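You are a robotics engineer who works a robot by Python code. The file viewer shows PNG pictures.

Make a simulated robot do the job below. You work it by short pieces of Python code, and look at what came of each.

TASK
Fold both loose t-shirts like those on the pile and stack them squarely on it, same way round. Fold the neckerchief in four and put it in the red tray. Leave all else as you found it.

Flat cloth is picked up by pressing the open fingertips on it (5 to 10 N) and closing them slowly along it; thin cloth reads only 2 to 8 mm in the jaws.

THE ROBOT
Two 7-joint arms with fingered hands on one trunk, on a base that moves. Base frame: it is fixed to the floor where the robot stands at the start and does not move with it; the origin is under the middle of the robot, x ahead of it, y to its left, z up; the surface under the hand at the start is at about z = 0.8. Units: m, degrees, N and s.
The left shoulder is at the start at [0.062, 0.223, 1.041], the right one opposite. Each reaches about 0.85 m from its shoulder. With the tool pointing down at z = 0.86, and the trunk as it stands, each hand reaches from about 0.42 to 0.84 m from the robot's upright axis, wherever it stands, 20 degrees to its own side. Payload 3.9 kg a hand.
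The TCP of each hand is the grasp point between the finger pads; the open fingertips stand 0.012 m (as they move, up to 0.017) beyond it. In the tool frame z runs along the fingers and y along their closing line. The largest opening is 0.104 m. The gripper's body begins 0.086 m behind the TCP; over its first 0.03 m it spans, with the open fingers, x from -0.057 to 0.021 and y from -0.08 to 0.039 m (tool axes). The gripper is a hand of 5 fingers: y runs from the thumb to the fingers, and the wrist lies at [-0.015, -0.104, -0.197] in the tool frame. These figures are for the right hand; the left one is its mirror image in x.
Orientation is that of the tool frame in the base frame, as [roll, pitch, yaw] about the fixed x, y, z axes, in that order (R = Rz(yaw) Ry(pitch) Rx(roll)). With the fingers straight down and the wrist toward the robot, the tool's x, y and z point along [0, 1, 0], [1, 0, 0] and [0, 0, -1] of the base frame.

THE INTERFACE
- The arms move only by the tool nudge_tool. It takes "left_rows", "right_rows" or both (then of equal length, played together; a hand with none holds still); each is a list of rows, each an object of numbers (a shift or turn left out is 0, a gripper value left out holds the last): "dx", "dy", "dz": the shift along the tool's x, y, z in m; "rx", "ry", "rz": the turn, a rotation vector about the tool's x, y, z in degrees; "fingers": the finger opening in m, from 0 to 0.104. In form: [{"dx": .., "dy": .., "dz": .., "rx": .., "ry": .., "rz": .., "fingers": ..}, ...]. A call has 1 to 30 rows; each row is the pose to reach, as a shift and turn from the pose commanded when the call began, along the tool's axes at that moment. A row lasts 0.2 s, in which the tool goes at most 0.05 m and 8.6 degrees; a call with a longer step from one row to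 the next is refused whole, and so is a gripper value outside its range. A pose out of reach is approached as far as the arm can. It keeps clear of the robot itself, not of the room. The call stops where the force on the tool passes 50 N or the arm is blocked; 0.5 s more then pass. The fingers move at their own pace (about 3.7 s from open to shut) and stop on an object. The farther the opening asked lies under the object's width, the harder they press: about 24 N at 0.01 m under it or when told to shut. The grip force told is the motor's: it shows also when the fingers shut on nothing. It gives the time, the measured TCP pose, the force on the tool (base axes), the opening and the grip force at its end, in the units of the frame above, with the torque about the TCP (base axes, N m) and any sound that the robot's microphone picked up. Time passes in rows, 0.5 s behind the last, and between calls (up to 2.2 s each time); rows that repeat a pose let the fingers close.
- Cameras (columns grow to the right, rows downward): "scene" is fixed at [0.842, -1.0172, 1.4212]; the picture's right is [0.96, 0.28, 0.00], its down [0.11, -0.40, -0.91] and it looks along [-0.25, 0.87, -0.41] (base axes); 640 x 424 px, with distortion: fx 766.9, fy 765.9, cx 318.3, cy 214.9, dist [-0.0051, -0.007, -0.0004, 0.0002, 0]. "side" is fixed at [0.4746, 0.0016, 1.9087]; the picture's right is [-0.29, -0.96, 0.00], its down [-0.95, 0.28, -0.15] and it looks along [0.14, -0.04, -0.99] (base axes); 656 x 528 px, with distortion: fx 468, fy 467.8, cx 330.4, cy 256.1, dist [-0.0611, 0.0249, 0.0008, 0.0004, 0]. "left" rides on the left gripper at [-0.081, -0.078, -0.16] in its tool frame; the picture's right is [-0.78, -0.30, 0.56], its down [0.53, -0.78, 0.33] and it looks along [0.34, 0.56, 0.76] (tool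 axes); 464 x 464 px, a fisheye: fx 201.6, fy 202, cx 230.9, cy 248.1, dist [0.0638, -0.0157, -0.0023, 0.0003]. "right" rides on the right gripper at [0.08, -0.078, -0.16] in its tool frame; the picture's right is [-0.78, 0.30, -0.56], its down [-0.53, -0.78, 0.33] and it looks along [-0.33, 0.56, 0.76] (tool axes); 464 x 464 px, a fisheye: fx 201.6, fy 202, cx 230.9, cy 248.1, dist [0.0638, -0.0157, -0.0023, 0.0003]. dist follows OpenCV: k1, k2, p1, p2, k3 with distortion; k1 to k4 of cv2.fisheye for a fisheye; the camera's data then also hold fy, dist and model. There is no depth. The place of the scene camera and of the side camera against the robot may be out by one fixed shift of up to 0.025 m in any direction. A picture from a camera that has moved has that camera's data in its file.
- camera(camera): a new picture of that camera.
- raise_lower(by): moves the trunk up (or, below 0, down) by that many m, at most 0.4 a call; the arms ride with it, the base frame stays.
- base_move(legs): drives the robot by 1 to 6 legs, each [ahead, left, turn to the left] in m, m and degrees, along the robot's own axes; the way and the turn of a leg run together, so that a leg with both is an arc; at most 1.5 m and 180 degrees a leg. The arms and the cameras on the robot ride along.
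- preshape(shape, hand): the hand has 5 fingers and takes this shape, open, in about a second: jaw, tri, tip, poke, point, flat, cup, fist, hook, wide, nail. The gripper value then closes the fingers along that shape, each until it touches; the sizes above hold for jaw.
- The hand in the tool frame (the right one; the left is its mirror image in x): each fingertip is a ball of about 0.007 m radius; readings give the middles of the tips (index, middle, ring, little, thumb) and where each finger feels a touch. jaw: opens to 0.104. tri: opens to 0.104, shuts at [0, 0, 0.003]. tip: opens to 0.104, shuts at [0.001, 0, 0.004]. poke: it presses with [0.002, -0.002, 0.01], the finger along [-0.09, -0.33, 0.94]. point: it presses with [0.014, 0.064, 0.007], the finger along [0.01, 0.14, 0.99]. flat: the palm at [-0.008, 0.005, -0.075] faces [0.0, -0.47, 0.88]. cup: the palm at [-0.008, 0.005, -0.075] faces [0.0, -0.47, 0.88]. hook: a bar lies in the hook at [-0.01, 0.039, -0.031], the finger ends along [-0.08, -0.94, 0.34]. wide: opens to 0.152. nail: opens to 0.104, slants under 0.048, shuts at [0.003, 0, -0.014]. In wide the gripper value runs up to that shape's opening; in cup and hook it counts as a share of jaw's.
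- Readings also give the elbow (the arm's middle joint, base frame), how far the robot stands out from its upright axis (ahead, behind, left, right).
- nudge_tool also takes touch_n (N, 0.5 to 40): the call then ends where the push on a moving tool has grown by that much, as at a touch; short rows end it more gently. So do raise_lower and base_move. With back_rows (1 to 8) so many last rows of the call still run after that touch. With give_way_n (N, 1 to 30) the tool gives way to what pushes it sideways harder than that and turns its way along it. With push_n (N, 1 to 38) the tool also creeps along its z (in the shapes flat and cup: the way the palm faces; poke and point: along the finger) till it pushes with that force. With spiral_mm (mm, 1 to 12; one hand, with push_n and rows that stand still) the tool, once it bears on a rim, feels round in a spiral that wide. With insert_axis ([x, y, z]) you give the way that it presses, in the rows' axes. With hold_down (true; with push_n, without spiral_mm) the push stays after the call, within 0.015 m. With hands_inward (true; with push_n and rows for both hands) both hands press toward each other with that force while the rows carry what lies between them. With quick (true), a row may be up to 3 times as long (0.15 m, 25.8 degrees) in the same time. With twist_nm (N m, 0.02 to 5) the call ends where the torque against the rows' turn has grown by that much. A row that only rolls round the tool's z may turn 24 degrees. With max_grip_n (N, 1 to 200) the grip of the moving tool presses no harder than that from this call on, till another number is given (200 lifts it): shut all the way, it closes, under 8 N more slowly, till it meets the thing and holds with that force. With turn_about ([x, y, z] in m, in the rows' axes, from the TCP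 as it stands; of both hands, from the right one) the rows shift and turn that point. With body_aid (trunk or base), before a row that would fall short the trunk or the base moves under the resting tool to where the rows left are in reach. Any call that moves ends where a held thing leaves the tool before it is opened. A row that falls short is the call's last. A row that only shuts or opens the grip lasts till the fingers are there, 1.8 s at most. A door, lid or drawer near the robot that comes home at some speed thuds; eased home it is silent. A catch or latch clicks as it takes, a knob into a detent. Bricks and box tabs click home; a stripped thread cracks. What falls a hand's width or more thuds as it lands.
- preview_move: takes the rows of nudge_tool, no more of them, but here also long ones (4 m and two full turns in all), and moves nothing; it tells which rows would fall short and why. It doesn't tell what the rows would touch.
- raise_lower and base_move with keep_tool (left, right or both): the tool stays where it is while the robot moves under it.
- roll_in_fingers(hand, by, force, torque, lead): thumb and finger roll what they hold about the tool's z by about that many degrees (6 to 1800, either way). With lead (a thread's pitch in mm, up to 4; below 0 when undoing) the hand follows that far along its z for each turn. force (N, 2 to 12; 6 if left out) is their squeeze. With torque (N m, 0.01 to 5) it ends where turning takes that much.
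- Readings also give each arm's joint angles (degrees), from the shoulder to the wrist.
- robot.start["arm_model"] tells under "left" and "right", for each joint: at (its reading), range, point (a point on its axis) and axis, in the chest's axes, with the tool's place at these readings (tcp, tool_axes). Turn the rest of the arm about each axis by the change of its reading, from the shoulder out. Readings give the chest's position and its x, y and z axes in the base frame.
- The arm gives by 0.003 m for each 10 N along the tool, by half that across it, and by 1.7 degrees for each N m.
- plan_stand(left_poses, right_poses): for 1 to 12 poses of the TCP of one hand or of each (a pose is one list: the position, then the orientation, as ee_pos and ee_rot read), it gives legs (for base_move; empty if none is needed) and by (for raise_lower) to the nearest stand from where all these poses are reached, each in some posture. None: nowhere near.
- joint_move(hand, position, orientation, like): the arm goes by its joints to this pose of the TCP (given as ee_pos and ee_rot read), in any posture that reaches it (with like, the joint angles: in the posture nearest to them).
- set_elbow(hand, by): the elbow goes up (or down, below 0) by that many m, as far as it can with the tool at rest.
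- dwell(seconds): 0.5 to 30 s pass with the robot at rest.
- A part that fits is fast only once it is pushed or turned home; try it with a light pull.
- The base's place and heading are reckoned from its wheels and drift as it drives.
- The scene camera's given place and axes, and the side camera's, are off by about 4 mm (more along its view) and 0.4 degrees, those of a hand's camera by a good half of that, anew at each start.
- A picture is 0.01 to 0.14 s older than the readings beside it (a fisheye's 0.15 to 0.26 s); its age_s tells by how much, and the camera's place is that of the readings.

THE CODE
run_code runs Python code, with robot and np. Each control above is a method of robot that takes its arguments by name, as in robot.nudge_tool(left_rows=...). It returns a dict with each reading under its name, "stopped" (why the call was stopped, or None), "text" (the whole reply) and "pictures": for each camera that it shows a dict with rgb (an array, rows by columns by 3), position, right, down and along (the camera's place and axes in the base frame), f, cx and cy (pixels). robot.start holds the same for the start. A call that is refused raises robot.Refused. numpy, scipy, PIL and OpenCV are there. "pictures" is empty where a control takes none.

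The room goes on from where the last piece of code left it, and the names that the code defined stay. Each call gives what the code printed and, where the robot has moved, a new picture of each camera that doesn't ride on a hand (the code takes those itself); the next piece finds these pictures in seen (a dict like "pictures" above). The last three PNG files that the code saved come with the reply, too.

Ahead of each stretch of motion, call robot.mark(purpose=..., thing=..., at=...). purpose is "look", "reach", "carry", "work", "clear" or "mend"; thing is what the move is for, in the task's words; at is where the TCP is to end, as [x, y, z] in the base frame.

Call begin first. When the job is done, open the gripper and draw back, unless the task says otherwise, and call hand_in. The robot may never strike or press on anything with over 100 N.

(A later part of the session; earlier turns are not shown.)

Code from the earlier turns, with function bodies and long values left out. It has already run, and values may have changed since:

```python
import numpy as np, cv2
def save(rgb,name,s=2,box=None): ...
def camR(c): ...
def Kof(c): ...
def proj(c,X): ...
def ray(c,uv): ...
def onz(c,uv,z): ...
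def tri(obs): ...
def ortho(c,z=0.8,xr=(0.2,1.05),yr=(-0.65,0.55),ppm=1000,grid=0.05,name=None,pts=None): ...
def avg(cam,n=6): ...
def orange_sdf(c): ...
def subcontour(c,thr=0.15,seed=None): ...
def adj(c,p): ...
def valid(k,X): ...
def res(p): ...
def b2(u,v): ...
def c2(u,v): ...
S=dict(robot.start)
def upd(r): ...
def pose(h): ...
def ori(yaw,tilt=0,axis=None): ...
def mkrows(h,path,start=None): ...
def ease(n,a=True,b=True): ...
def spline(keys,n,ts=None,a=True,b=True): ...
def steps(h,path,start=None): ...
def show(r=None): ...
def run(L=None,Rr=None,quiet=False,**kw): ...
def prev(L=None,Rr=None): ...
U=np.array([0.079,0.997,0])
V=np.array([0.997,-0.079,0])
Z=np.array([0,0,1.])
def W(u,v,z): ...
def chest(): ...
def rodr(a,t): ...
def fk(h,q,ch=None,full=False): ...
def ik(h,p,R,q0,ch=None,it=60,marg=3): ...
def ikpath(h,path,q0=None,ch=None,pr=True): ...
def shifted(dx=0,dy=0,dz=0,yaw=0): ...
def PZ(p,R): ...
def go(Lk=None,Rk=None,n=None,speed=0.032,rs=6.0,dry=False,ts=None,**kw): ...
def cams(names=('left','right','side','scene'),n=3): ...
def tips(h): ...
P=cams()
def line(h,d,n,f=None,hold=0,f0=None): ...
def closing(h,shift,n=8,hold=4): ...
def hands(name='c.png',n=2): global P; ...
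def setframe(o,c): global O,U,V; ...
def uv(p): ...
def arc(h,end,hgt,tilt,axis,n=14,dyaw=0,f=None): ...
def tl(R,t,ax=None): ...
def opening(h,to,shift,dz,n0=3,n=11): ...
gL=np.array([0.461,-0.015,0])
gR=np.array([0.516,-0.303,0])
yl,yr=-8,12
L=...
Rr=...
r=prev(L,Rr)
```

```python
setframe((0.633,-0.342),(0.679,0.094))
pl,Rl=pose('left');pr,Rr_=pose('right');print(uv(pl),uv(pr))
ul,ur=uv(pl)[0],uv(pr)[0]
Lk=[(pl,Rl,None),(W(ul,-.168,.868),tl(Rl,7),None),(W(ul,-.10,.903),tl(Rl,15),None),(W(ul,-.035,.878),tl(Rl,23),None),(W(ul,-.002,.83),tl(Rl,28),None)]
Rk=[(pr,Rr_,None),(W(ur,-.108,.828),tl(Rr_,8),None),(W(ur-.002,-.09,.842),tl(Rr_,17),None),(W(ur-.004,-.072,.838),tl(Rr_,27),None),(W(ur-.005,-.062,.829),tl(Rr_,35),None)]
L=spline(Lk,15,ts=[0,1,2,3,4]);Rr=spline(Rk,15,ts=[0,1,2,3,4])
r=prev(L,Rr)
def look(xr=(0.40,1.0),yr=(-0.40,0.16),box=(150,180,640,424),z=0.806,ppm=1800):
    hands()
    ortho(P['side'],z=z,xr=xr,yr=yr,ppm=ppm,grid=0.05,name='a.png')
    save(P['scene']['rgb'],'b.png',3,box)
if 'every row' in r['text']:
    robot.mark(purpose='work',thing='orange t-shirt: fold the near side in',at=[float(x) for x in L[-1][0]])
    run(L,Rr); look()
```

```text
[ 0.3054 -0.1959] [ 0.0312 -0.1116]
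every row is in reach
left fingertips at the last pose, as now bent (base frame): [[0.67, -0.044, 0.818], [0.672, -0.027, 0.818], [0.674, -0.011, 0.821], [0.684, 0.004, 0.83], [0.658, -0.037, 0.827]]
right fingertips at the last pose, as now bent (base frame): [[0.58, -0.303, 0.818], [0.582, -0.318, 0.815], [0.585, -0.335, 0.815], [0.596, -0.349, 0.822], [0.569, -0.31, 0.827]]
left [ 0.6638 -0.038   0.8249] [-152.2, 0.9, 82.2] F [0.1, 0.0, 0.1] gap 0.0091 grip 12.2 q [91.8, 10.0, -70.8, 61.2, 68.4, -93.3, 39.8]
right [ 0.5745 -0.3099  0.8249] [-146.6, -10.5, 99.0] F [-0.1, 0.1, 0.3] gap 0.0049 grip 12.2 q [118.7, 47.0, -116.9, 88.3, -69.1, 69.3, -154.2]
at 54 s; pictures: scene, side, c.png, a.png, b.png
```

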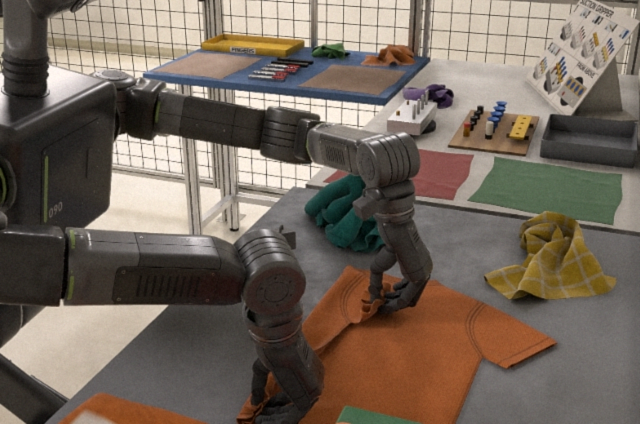

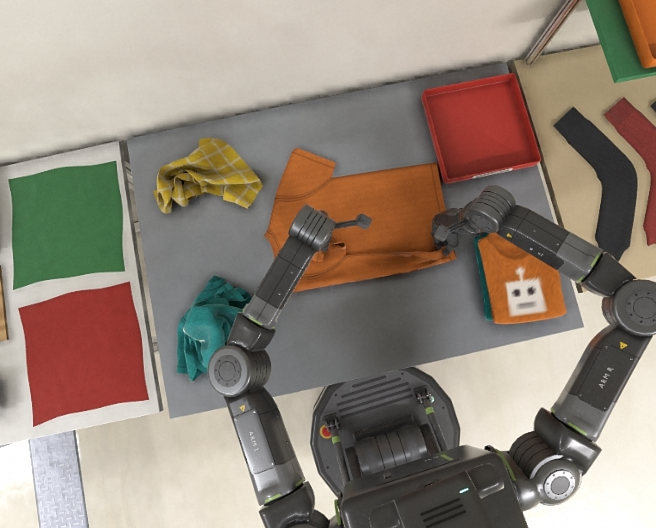

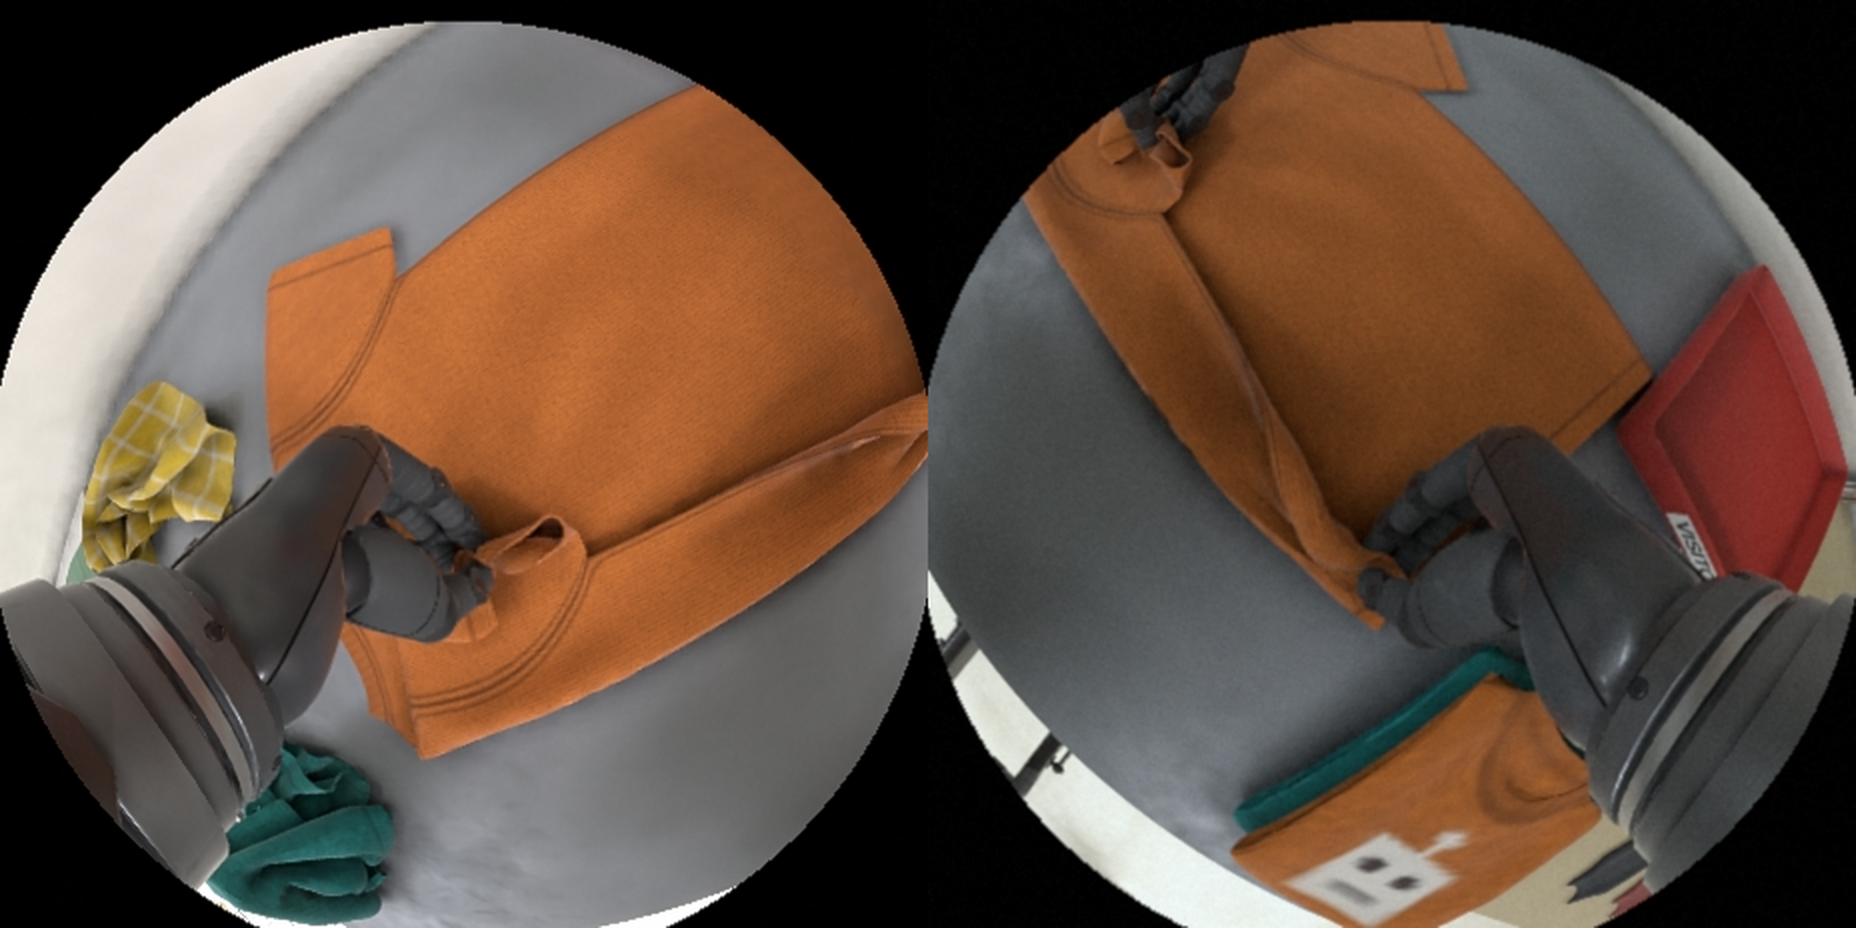

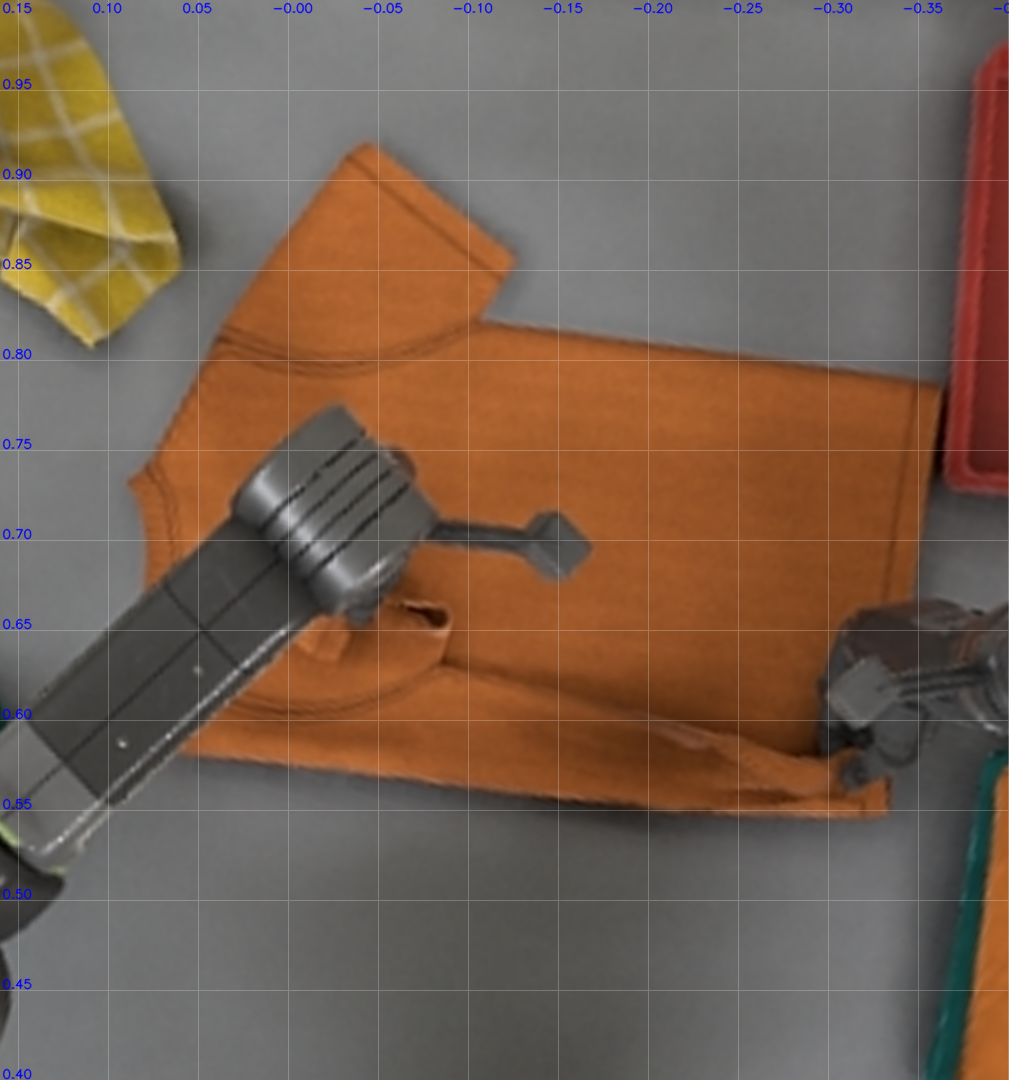

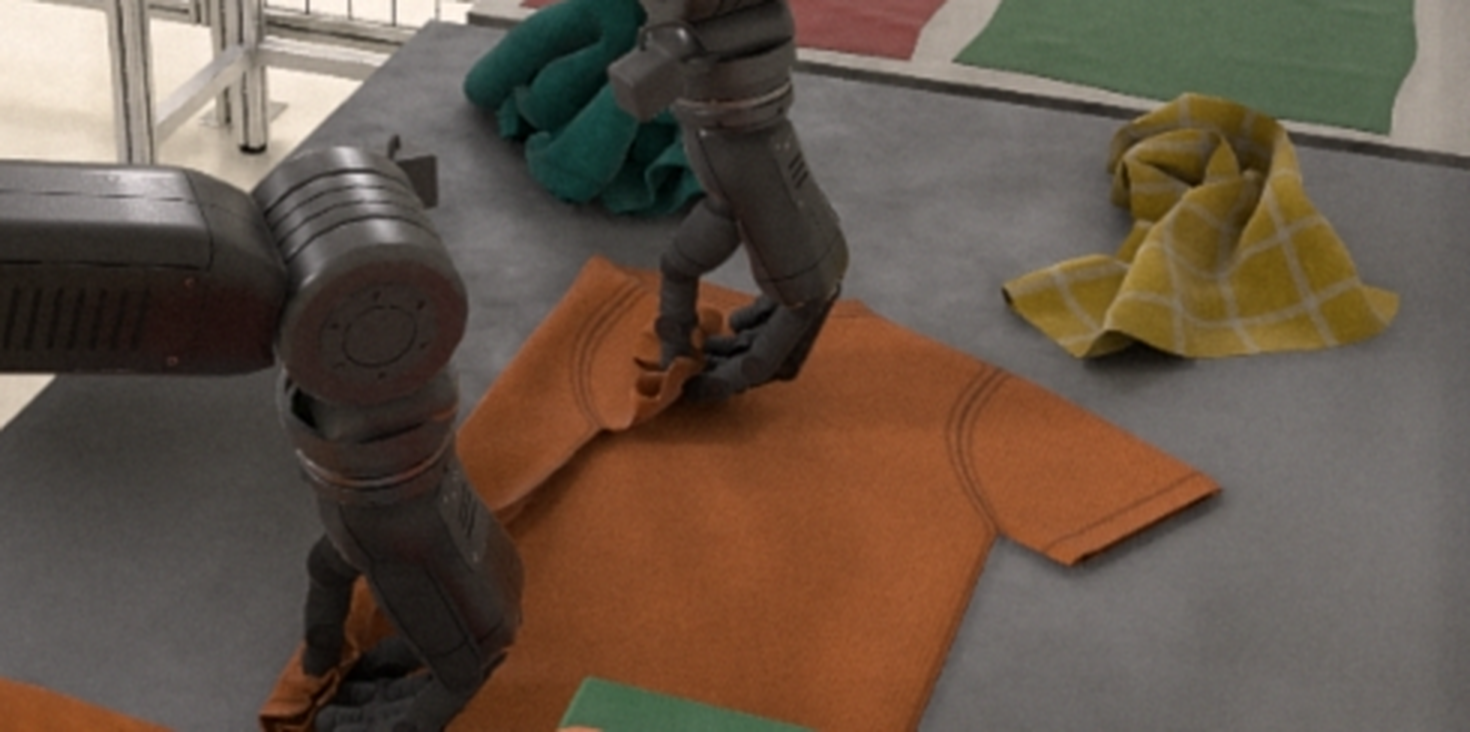

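```python
def sweep(h,d,t0,axis,to=0.028,z=0.824,lead=0.0,length=0.06,n=8,lift=0.03,tend=3):
    p,R=pose(h); d=np.asarray(d,float); out=[]
    out.append((p+d*lead*0.5+Z*0.001,R,to)); out.append((p+d*(lead+0.003)+Z*0.003,tl(R,-0.12*(t0-tend),axis),to))
    for s in np.arange(1,n+1)/n:
        q=p+d*(lead+0.003+length*s); k=min(1,0.12+s*2.0); q[2]=(p[2]+0.003)*(1-k)+z*k
        out.append((q,tl(R,-(t0-tend)*k,axis),to))
    q,Q,_=out[-1]
    out+=[(q+d*0.008+Z*lift*0.4,Q,to),(q+d*0.012+Z*lift,Q,to)]
    return out
L=sweep('left',V,28,U,lead=0.012);Rr=sweep('right',V,35,U,lead=0.002,length=0.065)
print(steps('left',L),steps('right',Rr)); r=prev(L,Rr)
if 'every row' in r['text'] and steps('right',Rr)[1]<8.5:
    robot.mark(purpose='clear',thing='orange t-shirt: let go of the near side',at=[float(x) for x in L[-1][0]])
    run(L,Rr); look()
```

```text
[np.float64(0.01843908891458578), np.float64(6.250000000000001)] [np.float64(0.01843908891458578), np.float64(8.000000000000005)]
every row is in reach
left fingertips at the last pose, as now bent (base frame): [[0.759, -0.053, 0.85], [0.761, -0.036, 0.851], [0.761, -0.02, 0.853], [0.766, -0.005, 0.865], [0.745, -0.046, 0.853]]
right fingertips at the last pose, as now bent (base frame): [[0.664, -0.311, 0.849], [0.666, -0.328, 0.85], [0.666, -0.345, 0.853], [0.672, -0.359, 0.865], [0.65, -0.318, 0.852]]
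left [ 0.7506 -0.0465  0.8534] [-177.0, 0.0, 82.1] F [0.0, 0.1, -0.3] gap 0.0278 grip 0.0 q [93.6, 11.4, -73.0, 63.6, 53.9, -75.3, 42.9]
right [ 0.6559 -0.3189  0.8531] [-177.0, -0.8, 102.2] F [-0.2, 0.2, -0.3] gap 0.0281 grip 0.1 q [123.5, 51.3, -118.7, 98.1, -97.9, 49.1, -140.6]
at 57 s; pictures: scene, side, c.png, a.png, b.png
```

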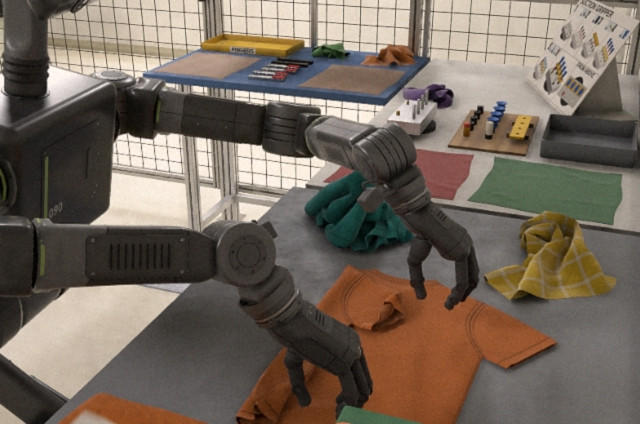

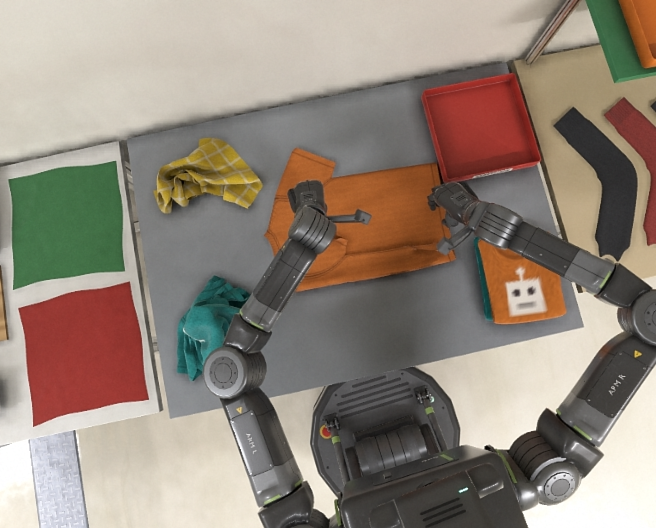

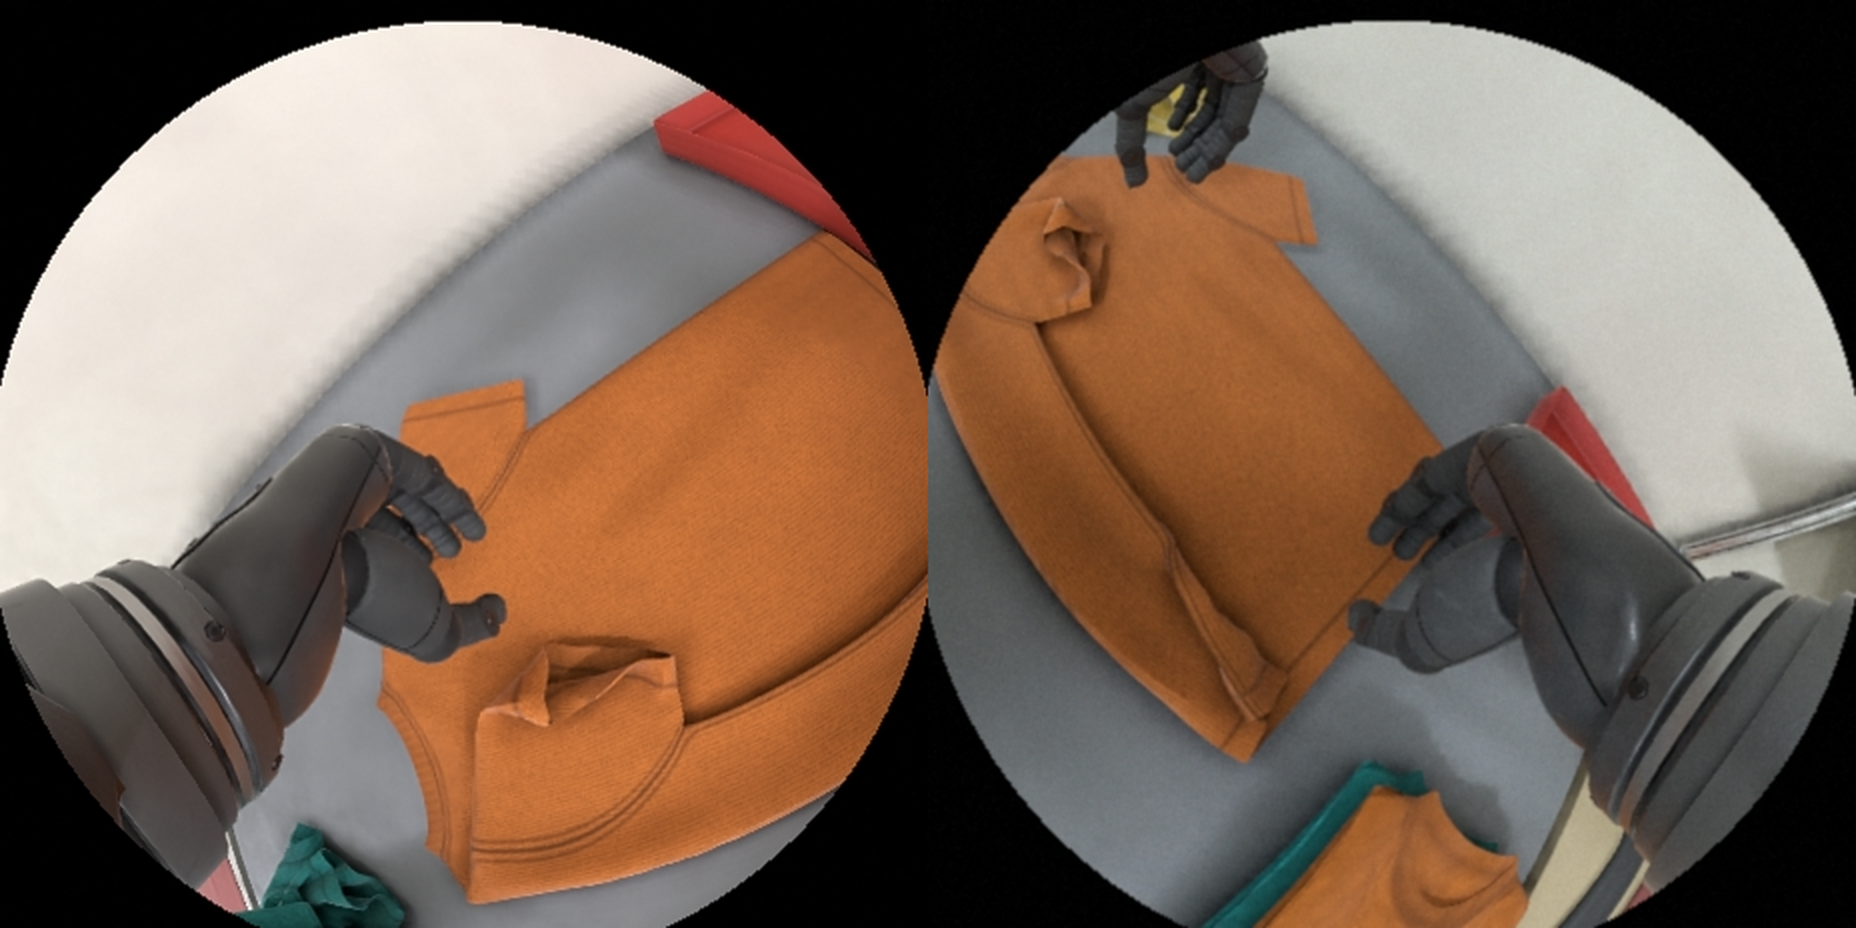

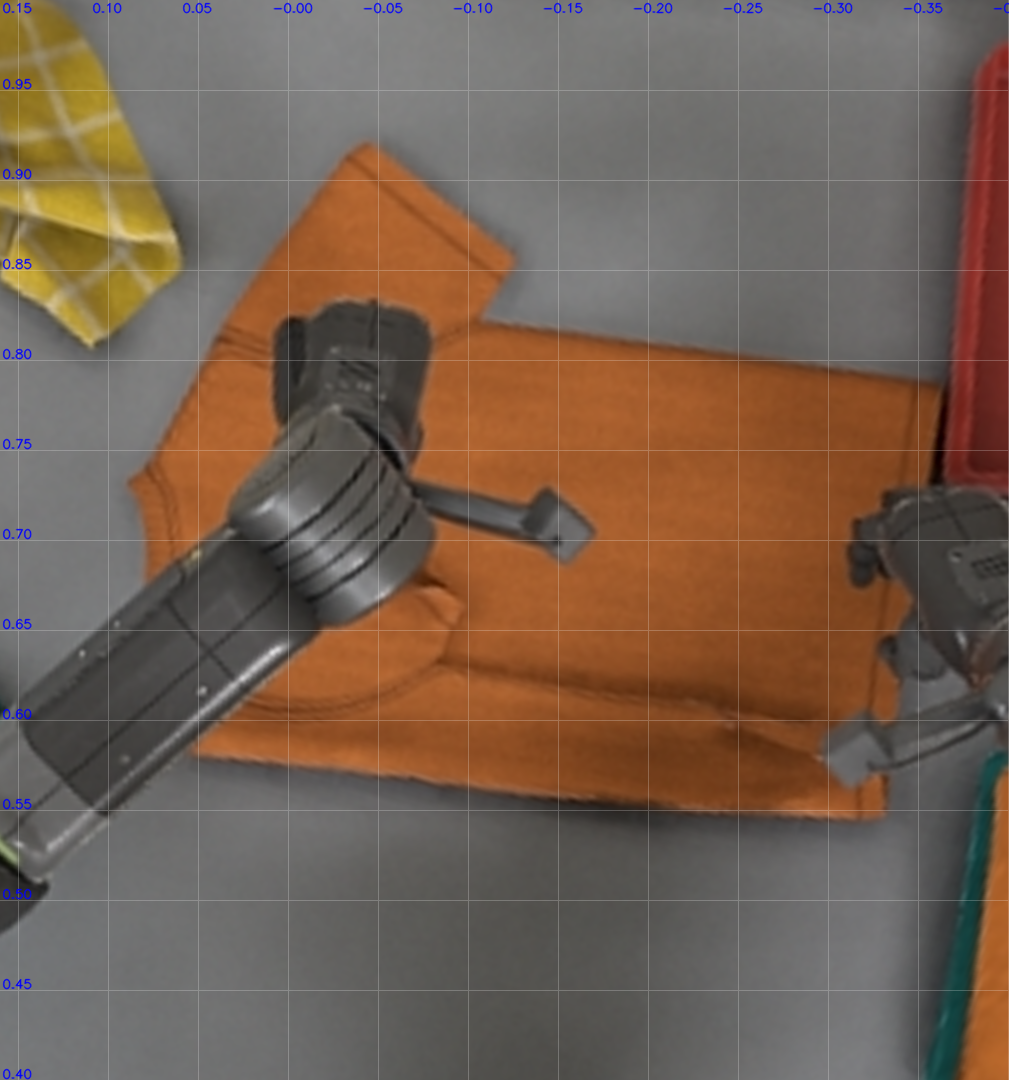

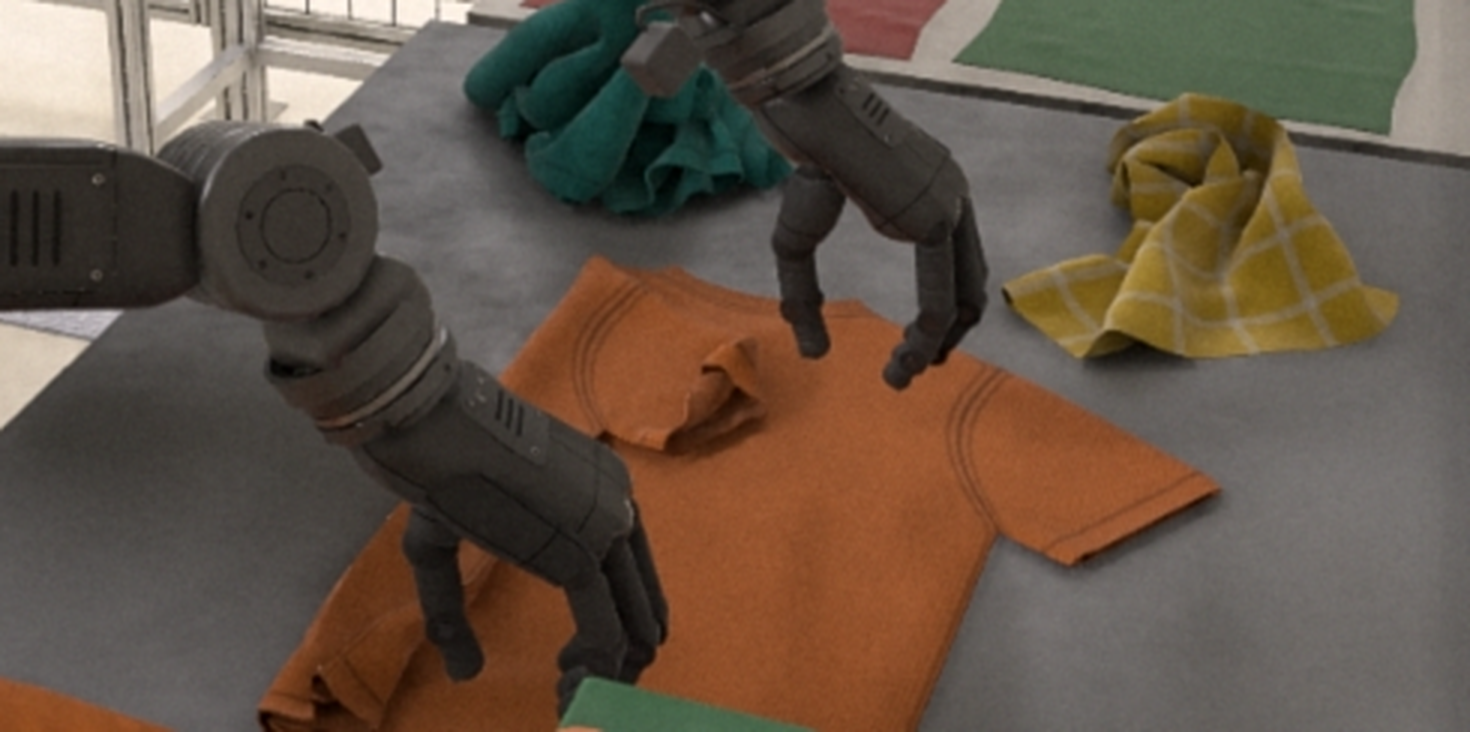

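```python
P=cams(n=4)
save(P['left']['rgb'],'a.png',7,(215,295,365,440))
save(P['right']['rgb'],'b.png',7,(70,250,220,400))
save(P['scene']['rgb'],'c.png',7,(225,260,425,424))
def h2(u,v): return ((u%928)/2-.25,v/2-.25)
def sb(u,v): return (150+u/3-.33,180+v/3-.33)
print(tri([(P['left'],h2(548,648)),(P['scene'],sb(752,340))]))
print(tri([(P['left'],h2(672,657)),(P['scene'],sb(668,440)),(P['right'],h2(1088,302))]))
print(tri([(P['right'],h2(1248,720)),(P['scene'],sb(316,670))]))
```

```text
(array([ 0.697 , -0.0661,  0.8691]), [array([-1. , -0.7]), array([-0.6,  0.1])])
(array([ 0.6647, -0.0989,  0.8248]), [array([1.1, 2.4]), array([-0.6,  2. ]), array([ 1.4, -3.2])])
(array([ 0.5668, -0.311 ,  0.8349]), [array([ 0., -0.]), array([-0. , -0.1])])
at 57 s; pictures: a.png, b.png, c.png
```

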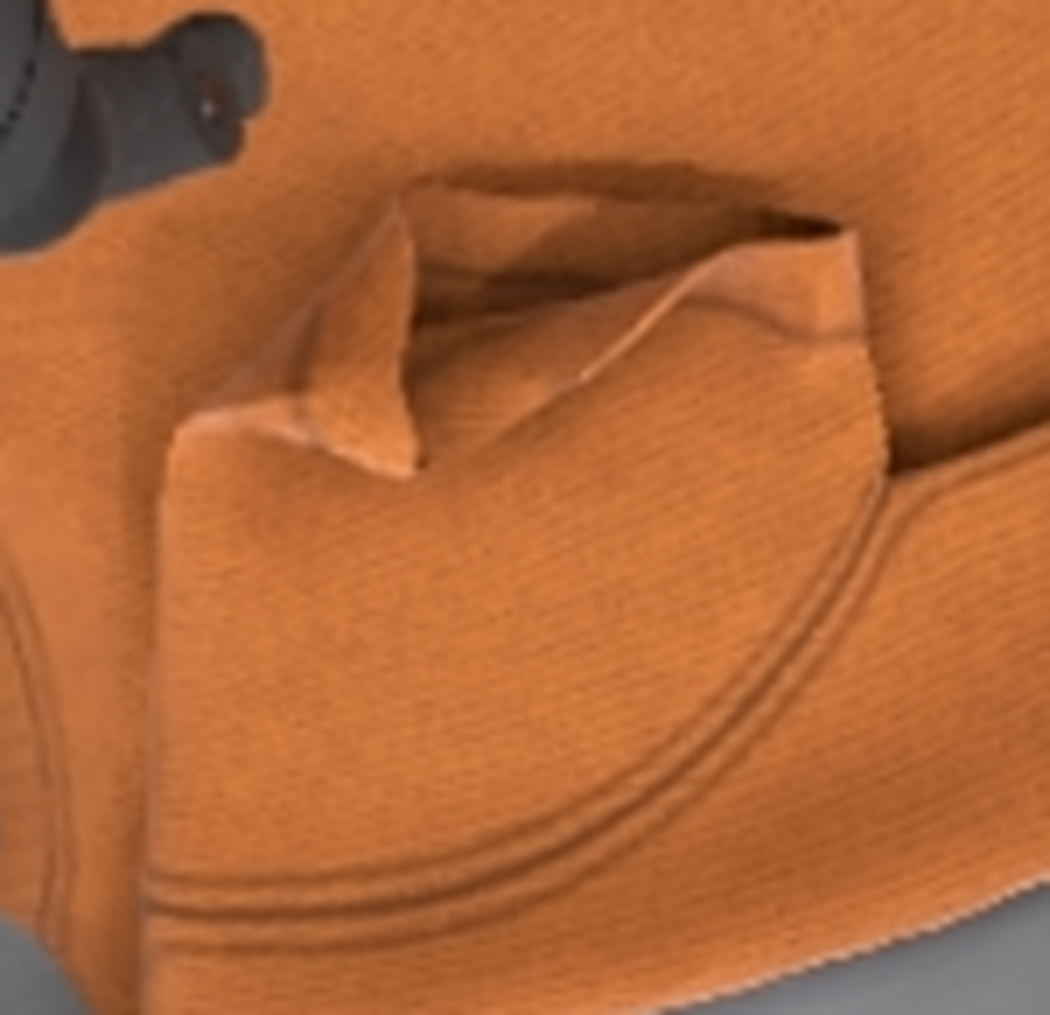

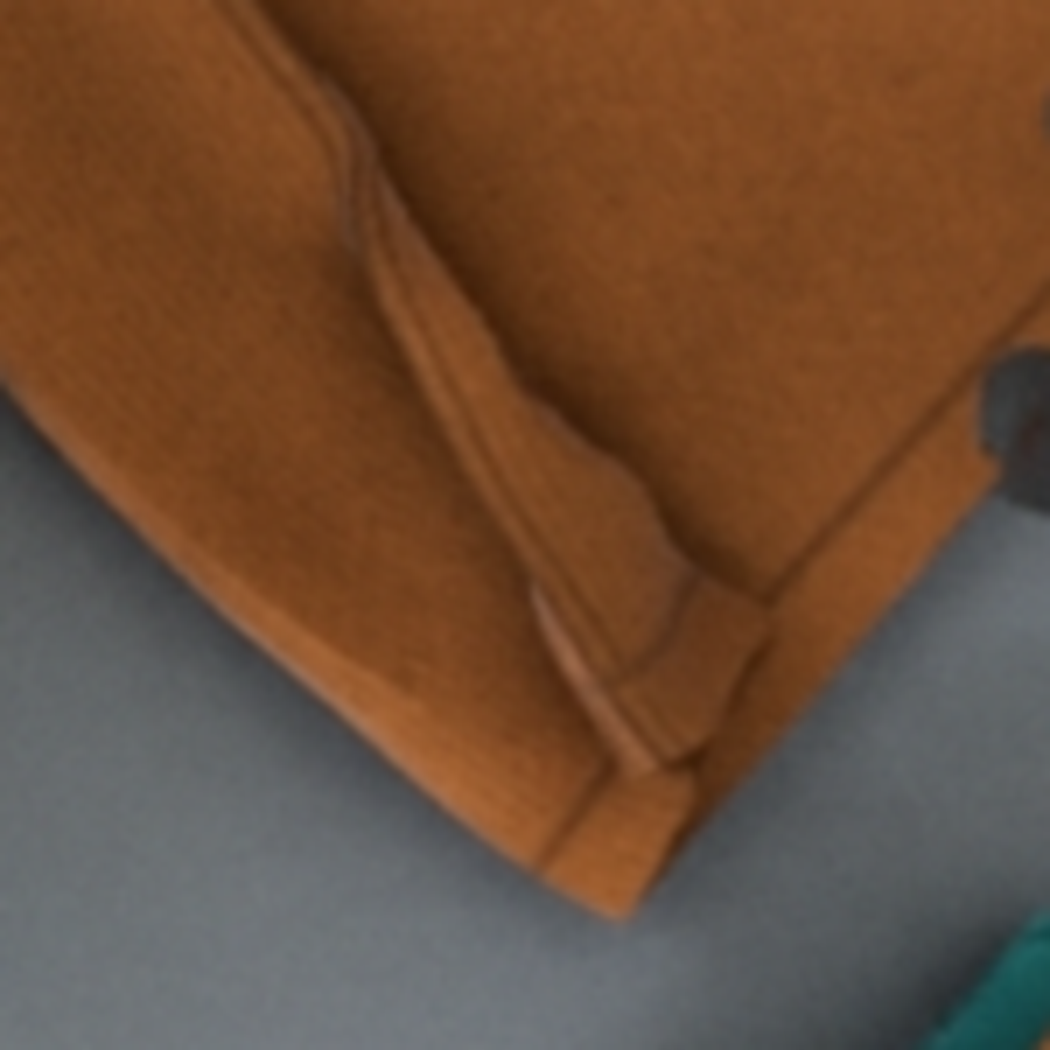

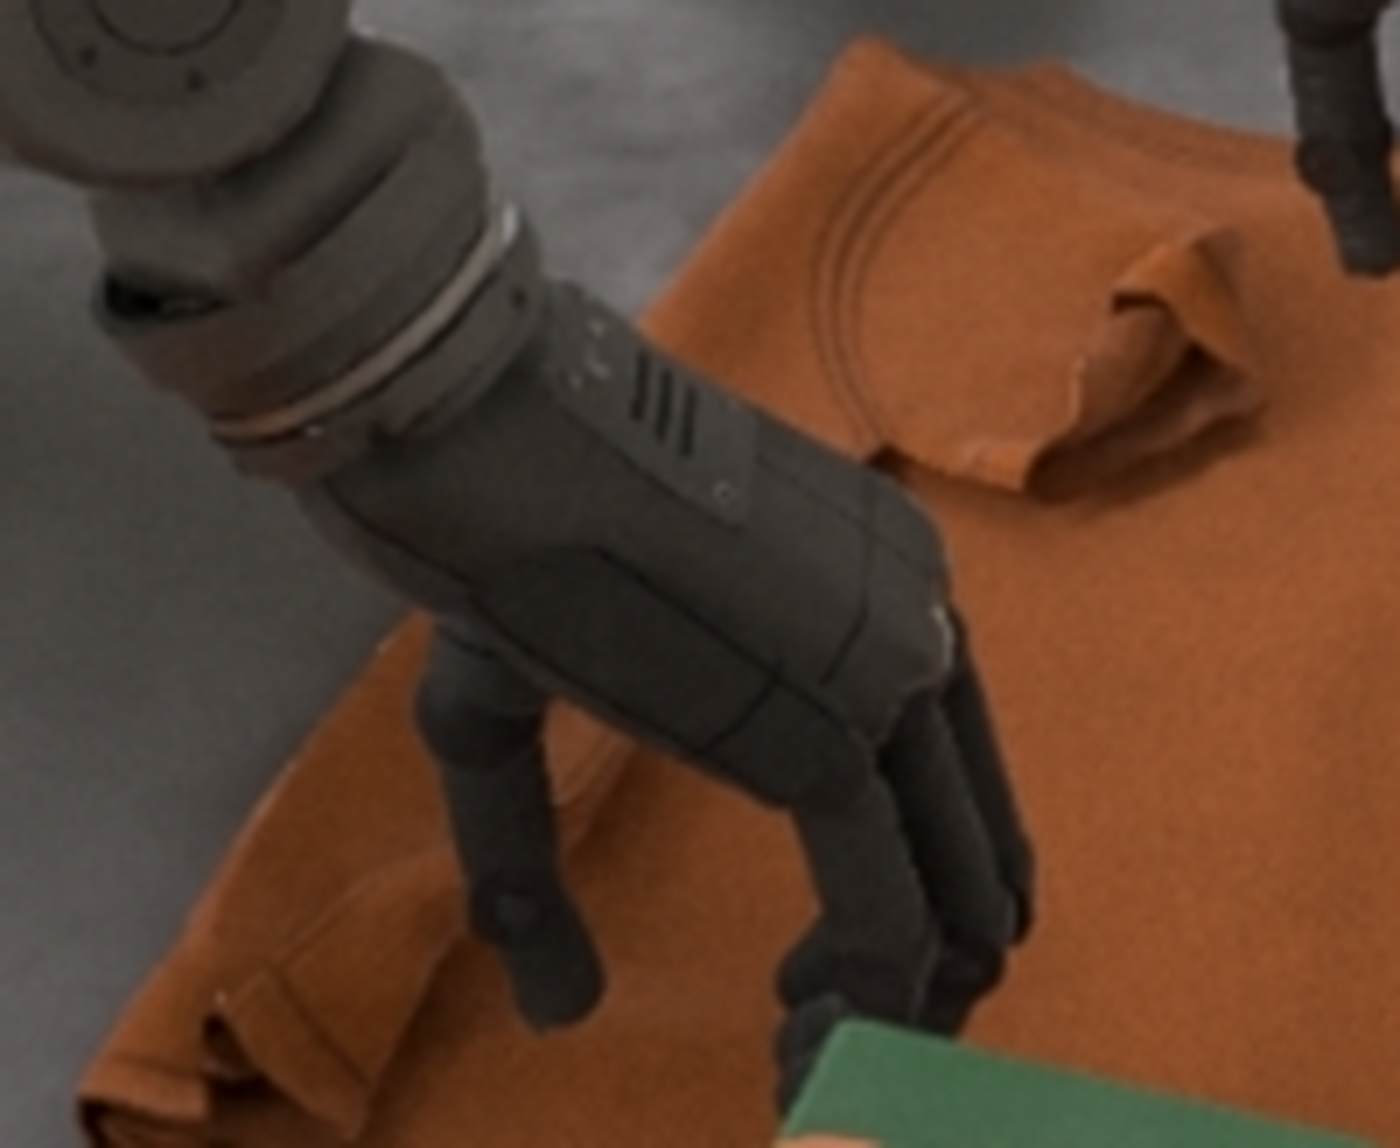

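```python
robot.mark(purpose='work',thing='orange t-shirt: stroke the cuff and hem corner flat',at=[0.75,-0.05,0.83])
oL,oR=ori(-6),ori(0)
Lk=[(W(.30,.02,.868),oL,0.016),(W(.30,-.035,.856),oL,0.016),(W(.30,-.042,.826),oL,0.016),(W(.30,-.01,.821),oL,0.016),(W(.30,.075,.819),oL,0.016),(W(.30,.105,.85),oL,0.038)]
Rk=[(W(.045,-.04,.868),oR,0.016),(W(.045,-.097,.858),oR,0.016),(W(.045,-.102,.83),oR,0.016),(W(.045,-.07,.823),oR,0.016),(W(.045,.015,.819),oR,0.016),(W(.05,.045,.85),oR,0.038)]
r=go(Lk,Rk,n=22,dry=True)
if 'every row' in r['text']:
    go(Lk,Rk,n=22); look()
```

```text
22 {'left': [np.float64(0.02023935889606119), np.float64(0.8778113131737193)], 'right': [np.float64(0.021417093875515804), np.float64(3.0842395184247793)]}
every row is in reach
left fingertips at the last pose, as now bent (base frame): [[0.789, -0.063, 0.847], [0.791, -0.046, 0.846], [0.793, -0.03, 0.85], [0.797, -0.014, 0.862], [0.747, -0.052, 0.847]]
right fingertips at the last pose, as now bent (base frame): [[0.704, -0.291, 0.847], [0.705, -0.308, 0.847], [0.705, -0.324, 0.851], [0.706, -0.34, 0.863], [0.661, -0.297, 0.848]]
left [ 0.7686 -0.0544  0.85  ] [-179.9, 0.3, 83.9] F [0.2, 0.2, -0.3] gap 0.0356 grip 0.2 q [93.3, 9.1, -73.5, 59.8, 50.9, -72.0, 44.7]
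right [ 0.683  -0.2969  0.8504] [179.9, -0.2, 89.8] F [-0.4, 0.1, -0.1] gap 0.0354 grip 0.0 q [123.0, 44.0, -120.2, 96.5, -108.8, 52.0, -118.0]
at 62 s; pictures: scene, side, c.png, a.png, b.png
```

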